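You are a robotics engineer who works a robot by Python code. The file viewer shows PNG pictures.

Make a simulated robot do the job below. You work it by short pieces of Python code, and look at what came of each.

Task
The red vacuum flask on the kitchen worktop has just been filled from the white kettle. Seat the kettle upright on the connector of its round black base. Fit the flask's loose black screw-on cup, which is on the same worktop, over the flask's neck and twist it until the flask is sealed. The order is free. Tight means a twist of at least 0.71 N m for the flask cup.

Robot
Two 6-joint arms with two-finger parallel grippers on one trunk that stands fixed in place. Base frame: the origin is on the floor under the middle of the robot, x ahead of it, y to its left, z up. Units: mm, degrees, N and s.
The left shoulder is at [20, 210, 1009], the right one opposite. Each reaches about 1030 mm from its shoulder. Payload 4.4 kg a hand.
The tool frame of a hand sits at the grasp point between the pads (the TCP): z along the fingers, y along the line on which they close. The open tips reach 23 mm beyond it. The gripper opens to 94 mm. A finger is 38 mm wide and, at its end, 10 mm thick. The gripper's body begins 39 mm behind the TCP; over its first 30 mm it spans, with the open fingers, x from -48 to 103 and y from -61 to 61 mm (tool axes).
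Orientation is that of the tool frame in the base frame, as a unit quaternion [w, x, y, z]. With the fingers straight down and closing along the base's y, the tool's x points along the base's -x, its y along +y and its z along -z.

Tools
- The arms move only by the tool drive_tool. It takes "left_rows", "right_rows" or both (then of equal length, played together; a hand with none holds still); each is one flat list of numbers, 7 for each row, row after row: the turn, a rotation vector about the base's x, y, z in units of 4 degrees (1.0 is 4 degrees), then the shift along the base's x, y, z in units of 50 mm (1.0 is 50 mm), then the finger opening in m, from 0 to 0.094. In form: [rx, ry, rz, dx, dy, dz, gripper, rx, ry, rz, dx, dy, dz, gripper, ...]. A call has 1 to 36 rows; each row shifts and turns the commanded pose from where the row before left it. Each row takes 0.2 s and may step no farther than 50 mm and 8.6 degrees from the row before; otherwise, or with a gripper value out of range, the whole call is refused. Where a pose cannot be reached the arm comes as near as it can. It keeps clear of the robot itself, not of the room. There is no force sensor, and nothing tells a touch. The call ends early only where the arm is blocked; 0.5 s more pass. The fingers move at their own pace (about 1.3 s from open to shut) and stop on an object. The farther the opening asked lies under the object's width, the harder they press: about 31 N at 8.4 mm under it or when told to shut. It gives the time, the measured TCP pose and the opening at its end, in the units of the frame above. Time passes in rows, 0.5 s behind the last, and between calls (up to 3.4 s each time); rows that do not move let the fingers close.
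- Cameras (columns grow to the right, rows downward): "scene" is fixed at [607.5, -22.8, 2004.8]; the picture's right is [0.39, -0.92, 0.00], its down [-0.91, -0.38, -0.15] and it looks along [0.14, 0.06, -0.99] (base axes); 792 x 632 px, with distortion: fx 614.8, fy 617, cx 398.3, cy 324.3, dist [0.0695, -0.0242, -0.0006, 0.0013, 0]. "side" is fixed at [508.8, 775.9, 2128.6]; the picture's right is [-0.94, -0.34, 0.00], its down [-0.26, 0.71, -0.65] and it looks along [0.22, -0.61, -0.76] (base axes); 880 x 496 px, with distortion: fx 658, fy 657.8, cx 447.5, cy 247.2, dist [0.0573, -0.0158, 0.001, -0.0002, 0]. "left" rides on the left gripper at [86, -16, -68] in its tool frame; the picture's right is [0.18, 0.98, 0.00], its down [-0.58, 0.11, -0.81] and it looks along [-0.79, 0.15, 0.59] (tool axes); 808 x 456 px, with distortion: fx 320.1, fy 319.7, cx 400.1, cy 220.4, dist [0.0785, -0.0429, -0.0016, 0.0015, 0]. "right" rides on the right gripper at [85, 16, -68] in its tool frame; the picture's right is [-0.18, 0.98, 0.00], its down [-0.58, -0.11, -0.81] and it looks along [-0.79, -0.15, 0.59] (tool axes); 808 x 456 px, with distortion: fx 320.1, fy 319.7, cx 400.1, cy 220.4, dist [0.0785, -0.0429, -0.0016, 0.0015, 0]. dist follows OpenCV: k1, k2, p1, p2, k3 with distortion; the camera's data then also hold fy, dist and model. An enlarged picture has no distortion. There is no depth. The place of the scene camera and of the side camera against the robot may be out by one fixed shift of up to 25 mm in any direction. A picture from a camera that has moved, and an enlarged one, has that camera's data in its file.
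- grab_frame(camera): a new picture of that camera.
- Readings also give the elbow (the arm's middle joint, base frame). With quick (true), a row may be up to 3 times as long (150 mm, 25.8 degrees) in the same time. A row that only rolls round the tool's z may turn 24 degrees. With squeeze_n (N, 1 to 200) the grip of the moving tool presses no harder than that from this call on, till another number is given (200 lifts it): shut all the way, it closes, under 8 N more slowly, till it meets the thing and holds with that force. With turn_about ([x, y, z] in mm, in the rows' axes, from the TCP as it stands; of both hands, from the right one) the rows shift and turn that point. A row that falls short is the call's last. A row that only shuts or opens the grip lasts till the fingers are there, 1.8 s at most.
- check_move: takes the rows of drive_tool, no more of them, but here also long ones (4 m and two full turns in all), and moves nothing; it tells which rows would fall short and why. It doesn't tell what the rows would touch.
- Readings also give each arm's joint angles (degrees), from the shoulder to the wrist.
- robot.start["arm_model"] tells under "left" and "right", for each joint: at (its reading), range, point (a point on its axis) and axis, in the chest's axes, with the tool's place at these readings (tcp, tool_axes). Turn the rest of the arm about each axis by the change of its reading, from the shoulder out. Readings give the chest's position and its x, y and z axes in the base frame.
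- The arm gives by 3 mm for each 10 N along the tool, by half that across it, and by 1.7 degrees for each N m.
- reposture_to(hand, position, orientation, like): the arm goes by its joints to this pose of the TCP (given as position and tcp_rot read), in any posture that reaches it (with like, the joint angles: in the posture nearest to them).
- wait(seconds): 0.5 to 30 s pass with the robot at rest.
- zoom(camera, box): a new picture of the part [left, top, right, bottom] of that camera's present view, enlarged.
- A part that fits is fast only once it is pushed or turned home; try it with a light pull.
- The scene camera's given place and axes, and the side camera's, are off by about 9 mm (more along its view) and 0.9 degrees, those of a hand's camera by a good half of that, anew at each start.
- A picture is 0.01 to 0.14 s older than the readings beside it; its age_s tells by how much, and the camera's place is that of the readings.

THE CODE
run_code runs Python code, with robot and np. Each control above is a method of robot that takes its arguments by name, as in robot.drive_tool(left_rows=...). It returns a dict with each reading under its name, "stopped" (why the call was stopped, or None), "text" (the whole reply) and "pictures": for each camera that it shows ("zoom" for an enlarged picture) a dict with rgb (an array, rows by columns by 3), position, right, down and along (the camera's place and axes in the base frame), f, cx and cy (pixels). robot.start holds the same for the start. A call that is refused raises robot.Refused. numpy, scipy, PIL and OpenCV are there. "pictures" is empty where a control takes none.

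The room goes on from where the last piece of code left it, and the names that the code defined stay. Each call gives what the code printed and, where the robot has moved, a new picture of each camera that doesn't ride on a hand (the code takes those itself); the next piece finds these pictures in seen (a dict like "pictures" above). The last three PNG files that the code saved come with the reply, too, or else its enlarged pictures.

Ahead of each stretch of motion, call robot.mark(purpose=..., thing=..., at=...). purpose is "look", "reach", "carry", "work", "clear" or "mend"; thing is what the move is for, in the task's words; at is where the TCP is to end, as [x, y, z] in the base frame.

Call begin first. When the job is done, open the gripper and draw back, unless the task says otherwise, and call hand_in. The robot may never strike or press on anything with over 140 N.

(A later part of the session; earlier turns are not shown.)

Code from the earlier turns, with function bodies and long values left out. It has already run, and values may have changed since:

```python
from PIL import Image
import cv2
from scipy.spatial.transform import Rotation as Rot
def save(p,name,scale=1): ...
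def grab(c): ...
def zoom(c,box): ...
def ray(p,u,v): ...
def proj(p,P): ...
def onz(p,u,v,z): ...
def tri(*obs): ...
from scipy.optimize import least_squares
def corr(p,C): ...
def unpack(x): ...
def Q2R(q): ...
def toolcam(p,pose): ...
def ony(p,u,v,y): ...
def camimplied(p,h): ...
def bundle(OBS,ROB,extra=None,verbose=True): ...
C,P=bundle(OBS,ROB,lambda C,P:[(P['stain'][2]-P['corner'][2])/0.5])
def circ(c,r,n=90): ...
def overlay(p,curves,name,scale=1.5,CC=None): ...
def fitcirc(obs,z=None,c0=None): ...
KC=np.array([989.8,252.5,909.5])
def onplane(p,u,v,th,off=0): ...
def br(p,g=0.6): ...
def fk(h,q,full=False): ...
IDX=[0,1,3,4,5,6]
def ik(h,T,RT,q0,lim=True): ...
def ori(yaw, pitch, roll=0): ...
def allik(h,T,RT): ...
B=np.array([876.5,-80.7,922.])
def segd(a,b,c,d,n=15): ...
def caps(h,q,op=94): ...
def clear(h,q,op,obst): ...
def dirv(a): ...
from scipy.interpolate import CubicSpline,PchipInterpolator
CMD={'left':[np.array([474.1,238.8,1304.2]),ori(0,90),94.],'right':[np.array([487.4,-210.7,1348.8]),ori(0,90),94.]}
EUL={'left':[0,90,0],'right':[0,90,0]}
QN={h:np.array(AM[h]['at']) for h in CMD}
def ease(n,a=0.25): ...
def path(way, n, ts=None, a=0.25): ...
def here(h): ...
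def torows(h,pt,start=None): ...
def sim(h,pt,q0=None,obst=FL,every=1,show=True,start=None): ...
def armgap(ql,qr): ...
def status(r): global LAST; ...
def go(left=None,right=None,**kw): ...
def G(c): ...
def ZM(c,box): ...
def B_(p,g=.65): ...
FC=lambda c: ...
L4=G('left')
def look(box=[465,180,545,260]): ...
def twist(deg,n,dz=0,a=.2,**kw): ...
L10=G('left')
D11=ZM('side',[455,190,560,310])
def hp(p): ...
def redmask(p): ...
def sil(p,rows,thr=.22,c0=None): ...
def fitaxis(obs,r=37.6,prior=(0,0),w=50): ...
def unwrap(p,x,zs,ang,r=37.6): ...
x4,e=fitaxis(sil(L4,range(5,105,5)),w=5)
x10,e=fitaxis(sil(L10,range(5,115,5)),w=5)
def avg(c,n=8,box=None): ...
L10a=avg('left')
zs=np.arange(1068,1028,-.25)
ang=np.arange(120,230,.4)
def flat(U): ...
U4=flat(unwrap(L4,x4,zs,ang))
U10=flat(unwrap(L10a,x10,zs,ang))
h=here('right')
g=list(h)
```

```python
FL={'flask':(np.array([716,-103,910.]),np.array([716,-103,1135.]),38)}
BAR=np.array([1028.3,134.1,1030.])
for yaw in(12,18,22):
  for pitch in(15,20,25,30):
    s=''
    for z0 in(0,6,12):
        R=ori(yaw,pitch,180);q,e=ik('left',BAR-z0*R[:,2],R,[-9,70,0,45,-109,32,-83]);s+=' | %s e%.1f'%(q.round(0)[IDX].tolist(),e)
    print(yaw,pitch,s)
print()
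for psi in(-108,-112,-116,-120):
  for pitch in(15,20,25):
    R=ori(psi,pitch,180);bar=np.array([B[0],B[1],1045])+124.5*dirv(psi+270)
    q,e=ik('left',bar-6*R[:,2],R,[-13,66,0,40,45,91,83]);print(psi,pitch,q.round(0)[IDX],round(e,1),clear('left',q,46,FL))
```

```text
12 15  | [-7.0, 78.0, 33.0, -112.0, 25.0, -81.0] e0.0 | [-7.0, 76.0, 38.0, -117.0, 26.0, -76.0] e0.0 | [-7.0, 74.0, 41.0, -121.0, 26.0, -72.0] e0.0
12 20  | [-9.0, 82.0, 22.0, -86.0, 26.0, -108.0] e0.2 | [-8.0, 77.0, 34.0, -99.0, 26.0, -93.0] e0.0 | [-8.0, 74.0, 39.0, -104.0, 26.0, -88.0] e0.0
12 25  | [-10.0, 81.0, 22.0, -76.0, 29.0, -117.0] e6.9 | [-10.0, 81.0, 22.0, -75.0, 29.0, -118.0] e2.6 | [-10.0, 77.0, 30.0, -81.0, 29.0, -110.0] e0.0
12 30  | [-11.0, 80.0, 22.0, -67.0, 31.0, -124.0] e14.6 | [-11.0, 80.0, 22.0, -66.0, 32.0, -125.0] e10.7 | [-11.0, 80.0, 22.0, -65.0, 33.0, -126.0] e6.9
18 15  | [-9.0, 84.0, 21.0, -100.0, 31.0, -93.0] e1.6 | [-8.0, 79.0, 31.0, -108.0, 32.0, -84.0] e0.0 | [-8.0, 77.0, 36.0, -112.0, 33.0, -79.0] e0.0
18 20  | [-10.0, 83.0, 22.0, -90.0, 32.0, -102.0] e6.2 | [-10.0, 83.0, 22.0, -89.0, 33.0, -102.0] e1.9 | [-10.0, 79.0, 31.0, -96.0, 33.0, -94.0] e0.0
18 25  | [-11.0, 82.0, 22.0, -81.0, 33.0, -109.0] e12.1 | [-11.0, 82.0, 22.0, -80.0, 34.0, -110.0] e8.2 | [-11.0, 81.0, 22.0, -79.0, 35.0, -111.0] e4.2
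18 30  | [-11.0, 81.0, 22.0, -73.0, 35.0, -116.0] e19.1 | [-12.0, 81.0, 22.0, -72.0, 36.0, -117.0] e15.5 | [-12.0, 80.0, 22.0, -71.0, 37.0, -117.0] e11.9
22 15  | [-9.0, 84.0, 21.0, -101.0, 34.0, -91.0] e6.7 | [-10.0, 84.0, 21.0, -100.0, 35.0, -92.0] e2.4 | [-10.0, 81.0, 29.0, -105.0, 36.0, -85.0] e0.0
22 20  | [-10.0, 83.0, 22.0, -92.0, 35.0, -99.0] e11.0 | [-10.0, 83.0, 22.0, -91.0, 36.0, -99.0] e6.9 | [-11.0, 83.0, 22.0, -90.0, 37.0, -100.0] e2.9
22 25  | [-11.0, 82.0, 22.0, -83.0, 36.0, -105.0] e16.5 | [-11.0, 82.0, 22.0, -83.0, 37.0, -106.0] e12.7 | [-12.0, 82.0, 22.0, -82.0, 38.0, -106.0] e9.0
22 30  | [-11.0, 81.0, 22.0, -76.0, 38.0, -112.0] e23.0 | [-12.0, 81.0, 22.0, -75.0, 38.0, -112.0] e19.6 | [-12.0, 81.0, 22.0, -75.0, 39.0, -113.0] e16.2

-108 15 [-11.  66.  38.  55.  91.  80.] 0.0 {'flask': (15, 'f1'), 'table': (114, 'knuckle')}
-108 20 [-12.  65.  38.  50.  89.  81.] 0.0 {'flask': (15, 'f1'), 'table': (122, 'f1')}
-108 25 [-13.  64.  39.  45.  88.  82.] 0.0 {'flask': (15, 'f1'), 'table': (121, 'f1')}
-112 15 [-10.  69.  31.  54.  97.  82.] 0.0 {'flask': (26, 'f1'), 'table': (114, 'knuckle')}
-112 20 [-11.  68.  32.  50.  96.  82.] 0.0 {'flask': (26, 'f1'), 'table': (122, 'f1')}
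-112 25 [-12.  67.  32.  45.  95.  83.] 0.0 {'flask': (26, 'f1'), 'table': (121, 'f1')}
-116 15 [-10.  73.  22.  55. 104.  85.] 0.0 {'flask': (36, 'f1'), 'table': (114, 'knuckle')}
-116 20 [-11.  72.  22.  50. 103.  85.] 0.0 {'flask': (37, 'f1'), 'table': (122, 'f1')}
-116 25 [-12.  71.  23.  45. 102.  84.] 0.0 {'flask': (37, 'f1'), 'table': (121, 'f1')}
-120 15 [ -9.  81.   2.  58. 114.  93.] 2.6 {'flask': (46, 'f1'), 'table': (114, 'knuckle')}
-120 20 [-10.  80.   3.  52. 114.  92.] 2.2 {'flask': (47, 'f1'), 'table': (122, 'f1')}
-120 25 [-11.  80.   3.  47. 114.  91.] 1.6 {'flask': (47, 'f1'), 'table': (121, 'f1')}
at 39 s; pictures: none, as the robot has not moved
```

```python
def jac(h,q):
    T,R=fk(h,q);J=[]
    for i in IDX:
        q2=np.array(q,float);q2[i]+=.05;T2,R2=fk(h,q2)
        J.append(np.concatenate([(T2-T)/200,Rot.from_matrix(R2@R.T).as_rotvec()])/np.radians(.05))
    return np.array(J).T
def carry(kway,ts,n,pitch,off,a=.2,roll=180):
    # kway rows: kettle centre x,y,z(bottom), hand yaw ; off: TCP in the yaw frame from the kettle's bottom centre
    X=PchipInterpolator(ts,np.array(kway,float))(ease(n,a));out=[]
    for x in X:
        Rz=Rot.from_euler('z',x[3],degrees=True).as_matrix()
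        out.append((x[:3]+Rz@off,ori(x[3],pitch,roll),0.,np.array([x[3],pitch,roll])))
    return out
for pitch in(5,10,15):
  for mid in([935,90,965,-50],[900,110,965,-50]):
    R=ori(18,pitch,180);T=BAR-7*R[:,2]
    off=Rot.from_euler('z',-18,degrees=True).as_matrix()@(T-KC)
    q0,e=ik('left',T,R,[-9,70,0,45,-109,32,-83])
    pt=carry([list(KC)+[18],[975,245,950,15],mid,[B[0],B[1],955,-118]],[0,.12,.55,1],36,pitch,off)
    qs=sim('left',pt,q0,show=False,start=[T,R])
    print('pitch',pitch,mid,q0.round(0)[IDX])
    for i in range(0,36,3):
        q=qs[i];e=np.linalg.norm(fk('left',q)[0]-pt[i][0]);J=jac('left',q)
        print('  ',i,pt[i][0].round(0),round(pt[i][3][0]),q.round(0)[IDX],'e%.1f'%e,'smin %.3f det %.2f'%(np.linalg.svd(J)[1][-1],np.linalg.det(J)),clear('left',q,24,FL))
```

```text
e28.2 smin 0.049 det -1.26 {'flask': (52, 'bodyA'), 'table': (174, 'f1')}
   21 [ 779.   27. 1086.] -63 [  -6.   46.   95.  -78.  -51. -148.] e0.0 smin 0.383 det 10.81 {'flask': (72, 'f1'), 'table': (106, 'knuckle')}
   24 [ 762.   18. 1085.] -79 [  -3.   49.   89.  -97.  -62. -137.] e0.0 smin 0.430 det 12.07 {'flask': (59, 'f1'), 'table': (94, 'knuckle')}
   27 [ 757.    8. 1082.] -95 [  -2.   54.   77. -111.  -76. -128.] e0.0 smin 0.455 det 12.73 {'flask': (51, 'f1'), 'table': (84, 'knuckle')}
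   30 [ 762.   -5. 1079.] -109 [  -3.   63.   60. -119.  -91. -120.] e0.0 smin 0.390 det 11.05 {'flask': (45, 'f1'), 'table': (75, 'knuckle')}
   33 [ 768.  -14. 1077.] -117 [  -4.   70.   46. -122. -101. -114.] e0.0 smin 0.276 det 7.73 {'flask': (41, 'f1'), 'table': (70, 'knuckle')}
pitch 10 [935, 90, 965, -50] [  -7.   78.   34. -122.   33.  -71.]
   0 [1021.  132. 1032.] 18 [  -7.   78.   35. -122.   33.  -71.] e0.0 smin 0.158 det -2.92 {'flask': (142, 'knuckle'), 'table': (39, 'knuckle')}
   3 [1016.  131. 1048.] 18 [  -7.   75.   39. -124.   33.  -69.] e0.0 smin 0.193 det -3.71 {'flask': (137, 'knuckle'), 'table': (56, 'knuckle')}
   6 [1001.  123. 1072.] 15 [  -8.   70.   47. -129.   33.  -64.] e0.0 smin 0.247 det -5.19 {'flask': (126, 'knuckle'), 'table': (82, 'knuckle')}
   9 [ 972.  100. 1078.] 6 [  -7.   63.   59. -145.   29.  -50.] e0.0 smin 0.275 det -6.27 {'flask': (105, 'knuckle'), 'table': (98, 'knuckle')}
   12 [ 928.   64. 1083.] -10 [  -7.   56.   68. -164.   21.  -35.] e4.0 smin 0.218 det -5.20 {'flask': (84, 'knuckle'), 'table': (127, 'knuckle')}
   15 [ 880.   35. 1086.] -29 [ -10.   51.   74. -164.   11.  -40.] e15.2 smin 0.117 det -2.93 {'flask': (70, 'knuckle'), 'table': (164, 'knuckle')}
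   18 [ 840.   17. 1087.] -48 [ -11.   49.   88.  -61.  -34. -153.] e0.0 smin 0.284 det 8.33 {'flask': (92, 'bodyA'), 'table': (128, 'knuckle')}
   21 [ 811.    7. 1086.] -63 [  -7.   49.   87.  -85.  -45. -139.] e0.0 smin 0.330 det 9.88 {'flask': (73, 'f1'), 'table': (113, 'knuckle')}
   24 [7.890e+02 1.000e+00 1.085e+03] -79 [  -4.   52.   81. -103.  -59. -129.] e0.0 smin 0.390 det 11.36 {'flask': (54, 'f1'), 'table': (104, 'knuckle')}
   27 [ 775.   -4. 1083.] -95 [  -3.   57.   70. -116.  -74. -122.] e0.0 smin 0.414 det 11.93 {'flask': (46, 'f1'), 'table': (97, 'knuckle')}
   30 [ 770.  -11. 1080.] -109 [  -3.   64.   55. -124.  -90. -117.] e0.0 smin 0.352 det 10.15 {'flask': (42, 'f1'), 'table': (90, 'knuckle')}
   33 [ 770.  -15. 1077.] -117 [  -4.   70.   43. -126. -100. -113.] e0.0 smin 0.256 det 7.23 {'flask': (40, 'f1'), 'table': (86, 'knuckle')}
pitch 10 [900, 110, 965, -50] [  -7.   78.   34. -122.   33.  -71.]
   0 [1021.  132. 1032.] 18 [  -7.   78.   35. -122.   33.  -71.] e0.0 smin 0.158 det -2.91 {'flask': (142, 'knuckle'), 'table': (39, 'knuckle')}
   3 [1016.  131. 1048.] 18 [  -7.   75.   38. -123.   33.  -69.] e0.0 smin 0.189 det -3.62 {'flask': (138, 'knuckle'), 'table': (55, 'knuckle')}
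   6 [1001.  123. 1072.] 15 [  -8.   70.   47. -129.   33.  -64.] e0.0 smin 0.247 det -5.18 {'flask': (126, 'knuckle'), 'table': (82, 'knuckle')}
   9 [ 964.  102. 1078.] 6 [  -7.   61.   62. -146.   30.  -48.] e0.0 smin 0.286 det -6.65 {'flask': (104, 'knuckle'), 'table': (100, 'knuckle')}
   12 [ 908.   73. 1083.] -10 [  -7.   54.   74. -164.   24.  -35.] e4.7 smin 0.242 det -5.96 {'flask': (87, 'knuckle'), 'table': (130, 'knuckle')}
   15 [ 849.   50. 1086.] -29 [  -9.   47.   83. -164.   14.  -40.] e16.3 smin 0.151 det -3.86 {'flask': (79, 'bodyA'), 'table': (168, 'f1')}
   18 [ 805.   37. 1087.] -48 [ -10.   44.   96.  -57.  -36. -158.] e0.0 smin 0.307 det 8.66 {'flask': (95, 'f1'), 'table': (134, 'knuckle')}
   21 [ 779.   27. 1086.] -63 [  -6.   45.   95.  -83.  -46. -143.] e0.0 smin 0.346 det 10.04 {'flask': (72, 'f1'), 'table': (118, 'knuckle')}
   24 [ 762.   18. 1085.] -79 [  -3.   48.   88. -102.  -59. -133.] e0.0 smin 0.406 det 11.58 {'flask': (59, 'f1'), 'table': (107, 'knuckle')}
   27 [ 757.    7. 1083.] -95 [  -2.   54.   76. -116.  -74. -125.] e0.0 smin 0.441 det 12.47 {'flask': (51, 'f1'), 'table': (99, 'knuckle')}
   30 [ 762.   -5. 1080.] -109 [  -3.   62.   59. -124.  -89. -118.] e0.0 smin 0.380 det 10.88 {'flask': (45, 'f1'), 'table': (91, 'knuckle')}
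   33 [ 768.  -14. 1077.] -117 [  -4.   69.   44. -126. -100. -113.] e0.0 smin 0.265 det 7.49 {'flask': (41, 'f1'), 'table': (86, 'knuckle')}
pitch 15 [935, 90, 965, -50] [  -8.   79.   32. -109.   32.  -83.]
   0 [1022.  132. 1033.] 18 [  -8.   79.   32. -109.   32.  -83.] e0.0 smin 0.111 det -2.13 {'flask': (133, 'fore'), 'table': (53, 'knuckle')}
   3 [1016.  131. 1048.] 18 [  -9.   76.   37. -111.   32.  -80.] e0.0 smin 0.150 det -3.02 {'flask': (135, 'fore'), 'table': (69, 'knuckle')}
   6 [1001.  123. 1072.] 15 [  -9.   69.   46. -117.   32.  -74.] e0.0 smin 0.209 det -4.61 {'flask': (132, 'knuckle'), 'table': (95, 'knuckle')}
   9 [ 972.  100. 1079.] 6 [  -8.   62.   59. -134.   27.  -59.] e0.0 smin 0.237 det -5.72 {'flask': (111, 'knuckle'), 'table': (108, 'knuckle')}
   12 [ 928.   64. 1084.] -10 [  -7.   56.   67. -164.   16.  -35.] e1.5 smin 0.167 det -4.00 {'flask': (94, 'knuckle'), 'table': (137, 'knuckle')}
   15 [ 880.   35. 1086.] -29 [  -9.   51.   73. -164.    5.  -41.] e12.3 smin 0.063 det -1.58 {'flask': (81, 'knuckle'), 'table': (166, 'f1')}
   18 [ 840.   17. 1087.] -48 [ -11.   48.   87.  -68.  -29. -147.] e0.0 smin 0.239 det 7.23 {'flask': (91, 'bodyA'), 'table': (138, 'knuckle')}
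   21 [ 811.    7. 1087.] -63 [  -7.   48.   86.  -92.  -42. -133.] e0.0 smin 0.298 det 9.08 {'flask': (73, 'f1'), 'table': (125, 'knuckle')}
   24 [7.890e+02 1.000e+00 1.086e+03] -79 [  -4.   51.   80. -109.  -56. -124.] e0.0 smin 0.371 det 10.89 {'flask': (55, 'f1'), 'table': (117, 'knuckle')}
   27 [ 775.   -4. 1083.] -95 [  -3.   56.   69. -121.  -72. -119.] e0.0 smin 0.402 det 11.65 {'flask': (46, 'f1'), 'table': (112, 'knuckle')}
   30 [ 770.  -11. 1080.] -109 [  -4.   63.   54. -128.  -89. -115.] e0.0 smin 0.341 det 9.95 {'flask': (42, 'f1'), 'table': (106, 'knuckle')}
   33 [ 770.  -15. 1078.] -117 [  -4.   69.   42. -130.  -99. -112.] e0.0 smin 0.245 det 6.99 {'flask': (41, 'f1'), 'table': (102, 'knuckle')}
pitch 15 [900, 110, 965, -50] [  -8.   79.   32. -109.   32.  -83.]
   0 [1022.  132. 1033.] 18 [  -8.   79.   32. -109.   32.  -83.] e0.0 smin 0.110 det -2.12 {'flask': (133, 'fore'), 'table': (53, 'knuckle')}
   3 [1017.  131. 1048.] 18 [  -9.   76.   36. -111.   32.  -80.] e0.0 smin 0.146 det -2.92 {'flask': (135, 'fore'), 'table': (69, 'knuckle')}
   6 [1001.  123. 1072.] 15 [  -9.   69.   46. -117.   32.  -74.] e0.0 smin 0.208 det -4.60 {'flask': (132, 'knuckle'), 'table': (95, 'knuckle')}
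   9 [ 964.  102. 1079.] 6 [  -8.   61.   62. -136.   27.  -57.] e0.0 smin 0.247 det -6.07 {'flask': (109, 'knuckle'), 'table': (110, 'knuckle')}
   12 [ 908.   73. 1084.] -10 [  -7.   53.   73. -164.   19.  -35.] e2.3 smin 0.191 det -4.73 {'flask': (96, 'knuckle'), 'table': (139, 'knuckle')}
   15 [ 849.   50. 1086.] -29 [  -9.   47.   81. -164.    9.  -41.] e13.3 smin 0.097 det -2.48 {'flask': (84, 'bodyA'), 'table': (167, 'f1')}
   18 [ 805.   37. 1087.] -48 [ -10.   44.   95.  -63.  -31. -153.] e0.0 smin 0.260 det 7.59 {'flask': (95, 'f1'), 'table': (144, 'knuckle')}
   21 [ 779.   27. 1087.] -63 [  -6.   44.   94.  -89.  -42. -138.] e0.0 smin 0.312 det 9.24 {'flask': (72, 'f1'), 'table': (129, 'knuckle')}
   24 [ 762.   18. 1086.] -79 [  -4.   47.   87. -107.  -56. -128.] e0.0 smin 0.385 det 11.09 {'flask': (59, 'f1'), 'table': (120, 'knuckle')}
   27 [ 757.    7. 1083.] -95 [  -3.   53.   75. -120.  -72. -122.] e0.0 smin 0.428 det 12.20 {'flask': (52, 'f1'), 'table': (113, 'knuckle')}
   30 [ 761.   -5. 1080.] -109 [  -3.   61.   58. -128.  -88. -117.] e0.0 smin 0.370 det 10.70 {'flask': (45, 'f1'), 'table': (107, 'knuckle')}
   33 [ 768.  -14. 1078.] -117 [  -4.   69.   43. -130.  -99. -112.] e0.0 smin 0.255 det 7.26 {'flask': (41, 'f1'), 'table': (103, 'knuckle')}
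at 39 s; pictures: none, as the robot has not moved
```

```python
robot.mark(purpose='clear',thing="the sealed flask and its cup",at=[712,-108,1240])
h=here('right');o=list(h);o[6]=94
hl=here('left')
pr=path([h,o],1,a=0);pl=path([hl,hl],1,a=0)
r=go(right=pr)
g=list(o);g[2]=1245;g[0]=714;g[1]=-104
pr=path([o,[720.3,-102.8,1205]+o[3:],g],10,ts=[0,.55,1],a=.3)
ol=list(hl);ol[6]=94
gl=list(ol);gl[0]=640;gl[1]=-109
pl=path([ol,ol],3,a=0)+path([ol,gl],7,a=.35)
r=go(left=pl,right=pr)
D12=ZM('side',[455,170,560,310]);L12=G('left')
overlay(B_(D12),FC([715,-103.3])[1:],'b.png');overlay(B_(L12),FC([715,-103.3])[2:],'a.png')
```

```text
left [ 712.1 -104.  1000.3] off [-0.4 -0.6  0.3] [-0.08 -0.08 -0.06] fk off [-0.4 -0.2  0.9] [-0.09 -0.1   0.07] open 73.2 [ -24.9   58.   105.6 -149.6   77.6  -28.1]
right [ 720.  -103.9 1150.5] off [-0.3 -1.1 -1.5] [-0.33  0.16  0.13] fk off [-0.9 -1.4 -0.8] [-0.38  0.24  0.14] open 93.8 [-21.9  44.   62.6 -19.   82.  -65.1]
t 40.0 stopped None
left [ 639.3 -108.1 1001.6] off [-0.7  0.9  1.6] [ 0.   -0.08 -0.14] fk off [-0.8  1.3  0.8] [-0.05 -0.04  0.1 ] open 93.9 [ -28.8   55.1  117.  -146.3   85.2  -24.3]
right [ 713.5 -104.2 1242.2] off [-0.5 -0.2 -2.8] [-0.41  0.08 -0.19] fk off [ 0.2 -0.6 -2.5] [-0.24  0.06 -0.21] open 93.8 [-24.3  44.8  47.8 -18.5  95.8 -67. ]
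t 42.5 stopped None
at 42 s; pictures: scene, side, b.png, a.png
```

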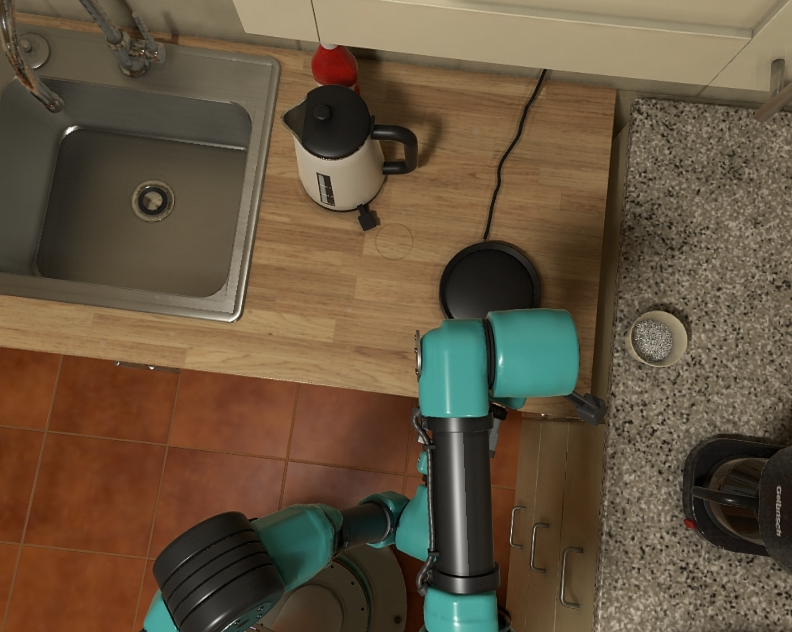

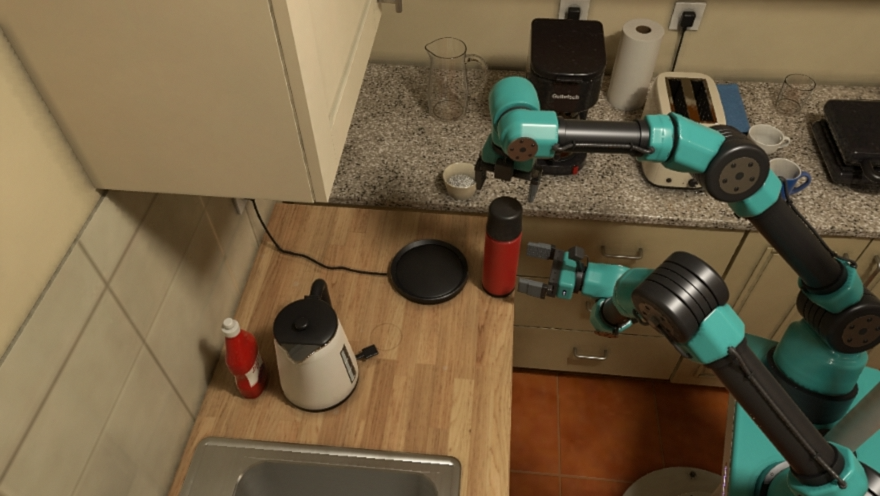

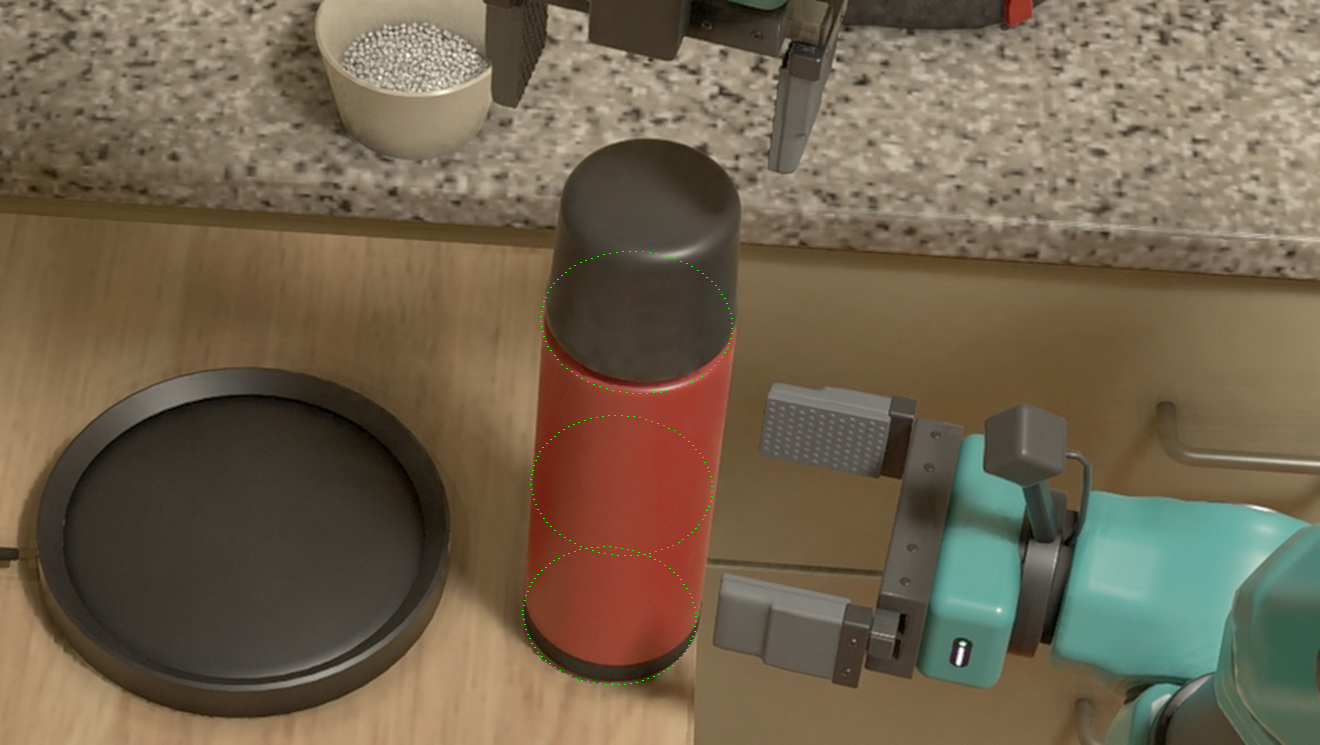

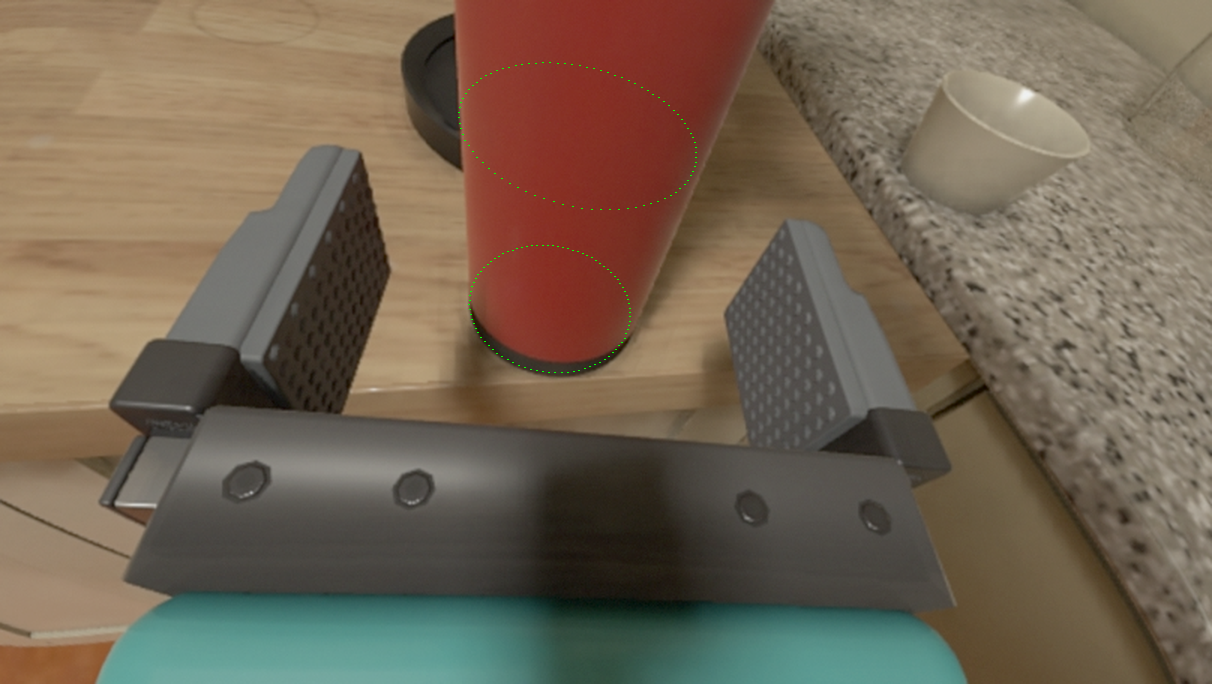

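```python
def R2Q(R):
    x,y,z,w=Rot.from_matrix(R).as_quat();return [float(w),float(x),float(y),float(z)]
def repost(h,T,eul,like):
    R=ori(*eul);r=robot.reposture_to(hand=h,position=[float(x) for x in T],orientation=R2Q(R),like=[float(x) for x in like])
    CMD[h][0]=np.array(T,float);CMD[h][1]=R;EUL[h]=list(eul);status(r);print(r['text'][:200]);return r
robot.mark(purpose='clear',thing="the sealed flask",at=[520,-230,1320])
q,e=ik('right',np.array([520,-230,1320.]),ori(80,90),QN['right']);print(q.round(0),(q-QN['right']).round(0))
r=repost('right',[520,-230,1320],[80,90,0],q)
FL={'flask':(np.array([714,-104,910.]),np.array([714,-104,1135.]),38)}
PITCH=13
Rg=ori(18,PITCH,180);TG=BAR-7*Rg[:,2];TP=TG-80*Rg[:,2];print(TG,TP)
pL2=path([here('left'),[638,-20,1018,10,4,180,80],[760,55,1048,18,10,180,60],list(TP)+[18,PITCH,180,50]],20,ts=[0,.27,.6,1],a=.2)
qL2=sim('left',pL2,every=2)
pL3=path([list(TP)+[18,PITCH,180,50],list(TG)+[18,PITCH,180,50]],8,a=.3)
qL3=sim('left',pL3,qL2[-1],every=3,start=pL2[-1])
print(robot.check_move(left_rows=torows('left',pL2+pL3))['text'])
```

```text
[-24.  13.   0.  84. -18.  91. -55.] [  0. -32.   0.  37.   0.  -4.  12.]
left [ 639.1 -108.2 1001.7] off [-0.9  0.8  1.7] [-0.08 -0.08  0.11] fk off [-0.8  1.3  0.8] [-0.05 -0.04  0.1 ] open 93.9 [ -28.8   55.1  117.  -146.3   85.2  -24.3]
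right [ 518.6 -229.6 1319.6] off [-1.4  0.4 -0.4] [-0.1  -0.24  0.02] fk off [-0.3  0.6  0.1] [-0.09 -0.13  0.21] open 93.8 [-24.   12.5  84.5 -18.4  91.3 -55.3]
t 44.9 stopped None
time: 44.9
left_position: [639.1, -108.2, 1001.7]
left_tcp_rot: [-0.031, 0.706, 0.032, 0.707]
left_opening: 93.9
left_joint angles: [-28.8, 55.1, 0.0, 117.0, -146.3, 85.2, -24.3]
left_elbow: [377.3, 1
[1021.813233    131.99232164 1031.57465738] [ 947.67875305  107.90456893 1049.57074173]
0 [ 640. -106. 1000.] [ -29.   55.  117. -146.   85.  -24.] e0.0 dq0 {'flask': (35, 'f1'), 'table': (80, 'f1')}
2 [ 639.  -83. 1004.] [ -27.   53.  119. -147.   85.  -24.] e0.0 dq1 {'flask': (20, 'f1'), 'table': (84, 'f1')}
4 [ 638.  -44. 1012.] [ -25.   50.  122. -147.   84.  -24.] e0.0 dq2 {'flask': (12, 'f1'), 'table': (91, 'f1')}
6 [ 642.   -9. 1022.] [ -22.   47.  124. -145.   82.  -25.] e0.0 dq2 {'flask': (26, 'f1'), 'table': (101, 'f1')}
8 [ 683.   22. 1036.] [ -20.   45.  119. -142.   75.  -29.] e0.0 dq4 {'flask': (39, 'f1'), 'table': (98, 'bodyA')}
10 [ 743.   48. 1047.] [ -17.   47.  109. -140.   68.  -34.] e0.0 dq5 {'flask': (40, 'bodyA'), 'table': (109, 'wrist')}
12 [ 797.   69. 1049.] [ -14.   49.  100. -140.   61.  -38.] e0.0 dq5 {'flask': (45, 'knuckle'), 'table': (81, 'knuckle')}
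14 [ 854.   88. 1049.] [ -12.   53.   89. -138.   54.  -43.] e0.0 dq6 {'flask': (39, 'knuckle'), 'table': (81, 'knuckle')}
16 [ 912.  101. 1050.] [ -10.   58.   76. -135.   47.  -50.] e0.0 dq7 {'flask': (57, 'knuckle'), 'table': (78, 'knuckle')}
18 [ 944.  107. 1050.] [  -9.   62.   67. -132.   43.  -54.] e0.0 dq3 {'flask': (75, 'knuckle'), 'table': (75, 'knuckle')}
19 [ 948.  108. 1050.] [  -9.   62.   66. -132.   43.  -55.] e0.0 dq1 {'flask': (77, 'knuckle'), 'table': (75, 'knuckle')}
max step 2.4 33.7
0 [ 950.  109. 1049.] [  -9.   63.   65. -131.   42.  -56.] e0.0 dq1 {'flask': (79, 'knuckle'), 'table': (74, 'knuckle')}
3 [ 985.  120. 1041.] [  -8.   68.   54. -127.   38.  -62.] e0.0 dq5 {'flask': (108, 'knuckle'), 'table': (62, 'knuckle')}
6 [1019.  131. 1032.] [  -8.   77.   36. -116.   33.  -75.] e0.0 dq6 {'flask': (139, 'fore'), 'table': (48, 'knuckle')}
7 [1022.  132. 1032.] [  -8.   79.   33. -115.   32.  -77.] e0.0 dq2 {'flask': (137, 'fore'), 'table': (46, 'knuckle')}
max step 0.0 14.1
every row is in reach
at 45 s; pictures: scene, side
```

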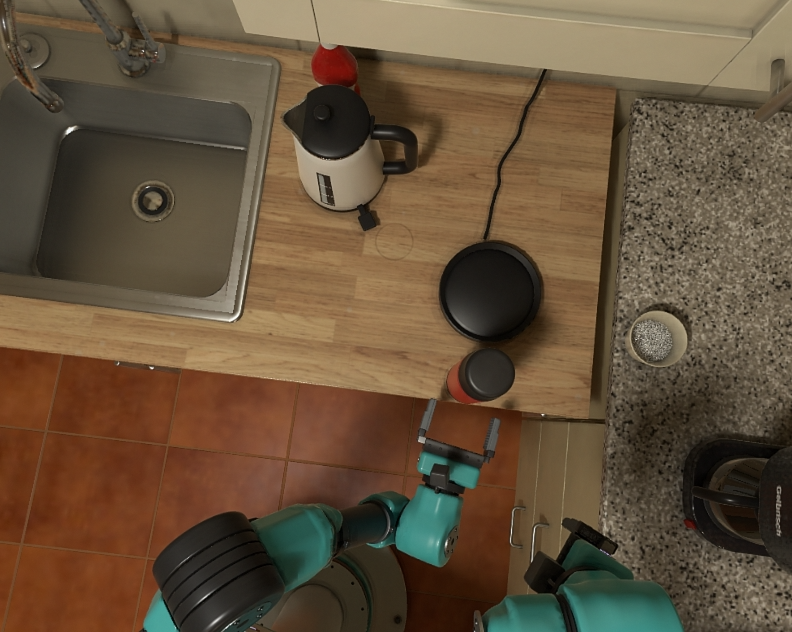

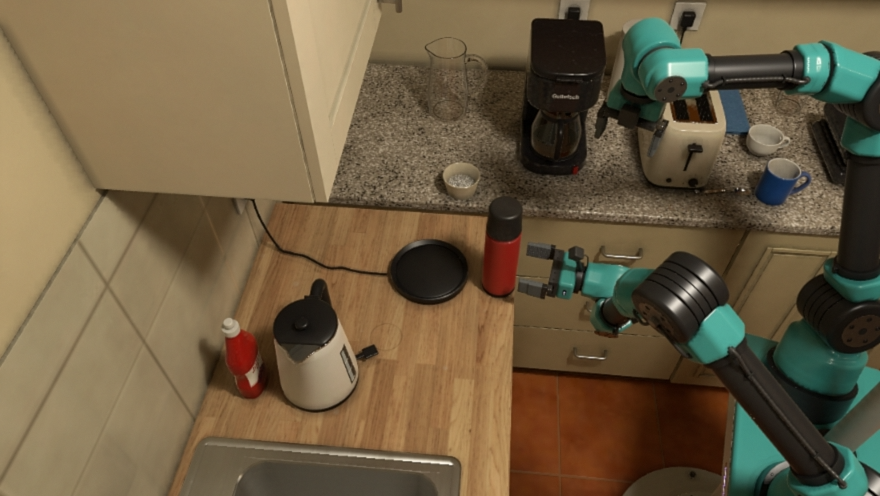

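```python
pL2=path([here('left'),[620,-25,1018,8,4,180,76],[745,78,1048,14,10,180,58],list(TP)+[18,PITCH,180,50]],21,ts=[0,.27,.6,1],a=.2)
qL2=sim('left',pL2,every=2)
m=min(clear('left',q,p[2],FL)['flask'][0] for q,p in zip(qL2,pL2));print(m)
ck=robot.check_move(left_rows=torows('left',pL2))['text'];print(ck)
if m>=22 and 'every row' in ck:
    robot.mark(purpose='reach',thing="the white kettle's handle",at=[float(x) for x in TG.round()])
    r=go(left=pL2)
    def kettle(c,th,R=np.eye(3)):
        e=dirv(th);n=np.array([-e[1],e[0],0]);out=[circ([0,0,0],78),circ([0,0,195],60.6)]
        for h,rr in((120,124.5),(80,126.8)): out.append(circ(rr*e+[0,0,h],12,30))
        return [o@R.T+c for o in out]
    L13=G('left');S13=ZM('scene',[270,70,470,260]);D13=ZM('side',[260,250,460,420])
    overlay(B_(L13),kettle(KC,-72),'a.png');overlay(B_(S13),kettle(KC,-72),'b.png');overlay(B_(D13),kettle(KC,-72),'c.png')
```

```text
0 [ 638. -107. 1000.] [ -29.   55.  117. -146.   85.  -24.] e0.0 dq0 {'flask': (36, 'f1'), 'table': (80, 'f1')}
2 [ 629.  -89. 1004.] [ -28.   53.  120. -146.   86.  -24.] e0.0 dq2 {'flask': (32, 'f1'), 'table': (84, 'f1')}
4 [ 621.  -55. 1011.] [ -26.   50.  124. -147.   85.  -23.] e0.0 dq2 {'flask': (30, 'f1'), 'table': (90, 'f1')}
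6 [ 621.  -18. 1020.] [ -23.   46.  127. -147.   83.  -24.] e0.0 dq2 {'flask': (40, 'f1'), 'table': (99, 'f1')}
8 [ 654.   25. 1033.] [ -19.   43.  124. -148.   77.  -26.] e0.0 dq4 {'flask': (52, 'f1'), 'table': (111, 'f1')}
10 [ 712.   64. 1045.] [ -14.   43.  116. -148.   68.  -30.] e0.0 dq4 {'flask': (72, 'bodyA'), 'table': (106, 'wrist')}
12 [ 766.   84. 1048.] [ -12.   45.  107. -146.   61.  -34.] e0.0 dq5 {'flask': (75, 'bodyA'), 'table': (112, 'wrist')}
14 [ 823.   96. 1049.] [ -11.   49.   97. -143.   55.  -39.] e0.0 dq6 {'flask': (61, 'knuckle'), 'table': (83, 'knuckle')}
16 [ 884.  105. 1049.] [ -10.   55.   83. -139.   49.  -46.] e0.0 dq7 {'flask': (57, 'knuckle'), 'table': (81, 'knuckle')}
18 [ 931.  108. 1050.] [  -9.   60.   71. -134.   44.  -52.] e0.0 dq5 {'flask': (70, 'knuckle'), 'table': (77, 'knuckle')}
20 [ 948.  108. 1050.] [  -9.   62.   66. -132.   43.  -55.] e0.0 dq1 {'flask': (77, 'knuckle'), 'table': (75, 'knuckle')}
max step 1.7 35.4
24
every row is in reach
left [ 945.1  107.2 1050.8] off [-2.6 -0.7  1.2] [ 0.04  0.16 -0.16] fk off [-2.1  0.9  0.8] [ 0.05 -0.05 -0.12] open 50.8 [  -9.3   62.    66.9 -132.1   42.7  -54.7]
right [ 519.1 -229.4 1319.5] off [-0.9  0.6 -0.5] [-0.01 -0.16  0.18] fk off [-0.3  0.3  0.7] [-0.09 -0.12  0.18] open 93.8 [-24.   12.5  84.4 -18.4  91.4 -55.3]
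t 49.4 stopped None
at 49 s; pictures: scene, side, a.png, b.png, c.png
```

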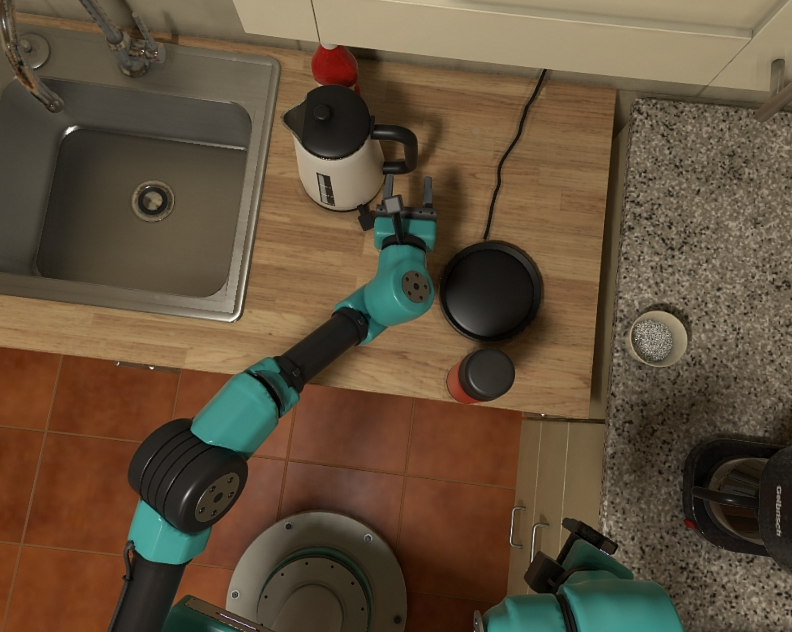

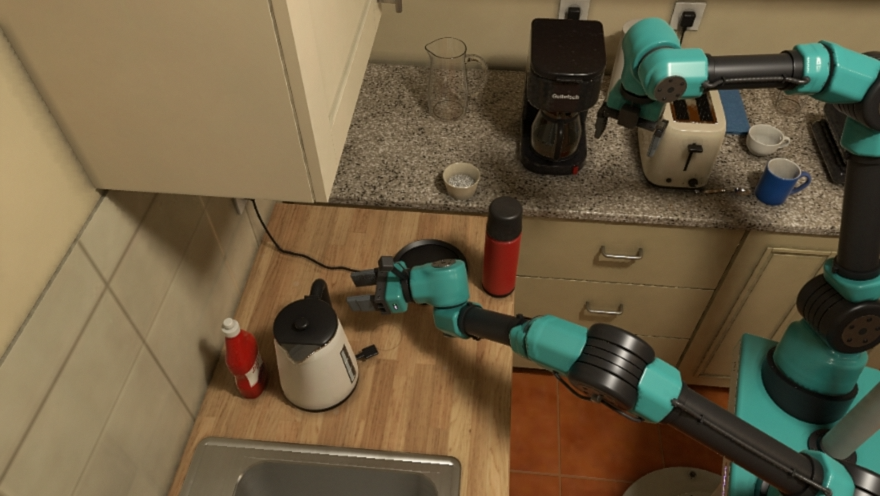

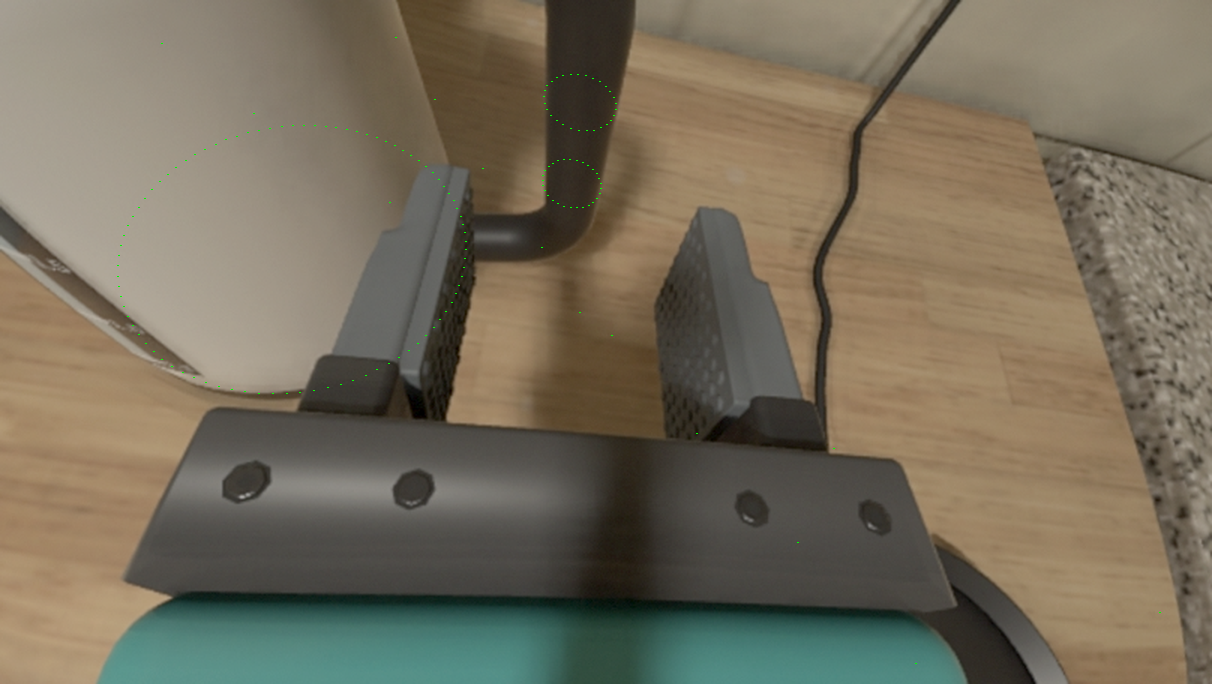

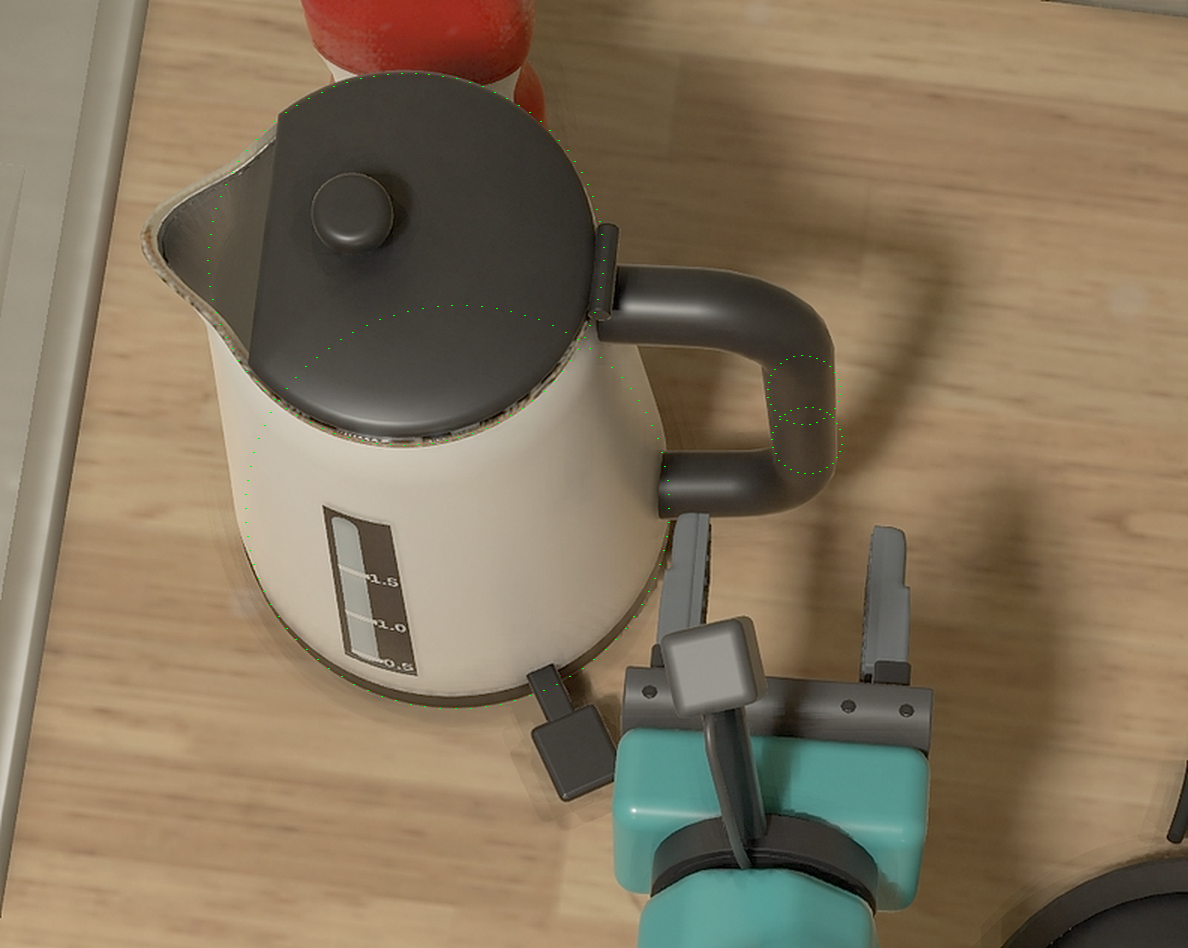

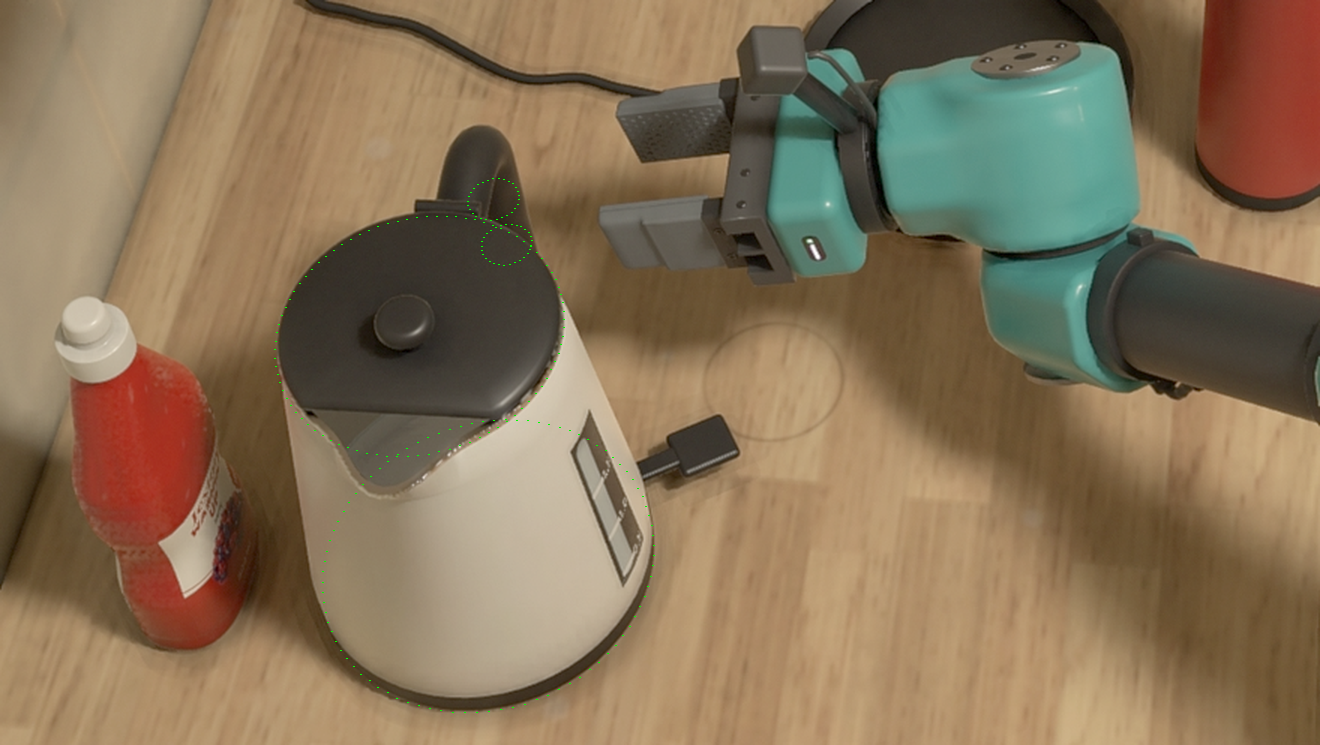

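```python
pL3=path([here('left'),list(TG)+[18,PITCH,180,50]],8,a=.35)
pL3.append((pL3[-1][0],pL3[-1][1],0,pL3[-1][3]))
r=go(left=pL3,squeeze_n=200)
L14=G('left');S14=ZM('scene',[270,70,470,260]);D14=ZM('side',[260,250,460,420])
overlay(B_(L14),kettle(KC,-72),'a.png');overlay(B_(S14),kettle(KC,-72),'b.png');overlay(B_(D14),kettle(KC,-72),'c.png')
```

```text
left [1021.8  132.5 1031.1] off [-0.   0.5 -0.5] [-0.89 -0.24 -0.22] fk off [-0.1 -0.2 -0.1] [-0.84 -0.31 -0.22] open 24.3 [  -7.7   78.2   33.8 -115.4   31.7  -75.7]
right [ 519.  -229.5 1319.5] off [-1.   0.5 -0.5] [-0.01 -0.16  0.18] fk off [-0.4  0.6  0.6] [-0.   -0.08  0.18] open 93.8 [-24.   12.5  84.4 -18.3  91.4 -55.3]
t 52.1 stopped None
at 52 s; pictures: scene, side, a.png, b.png, c.png
```

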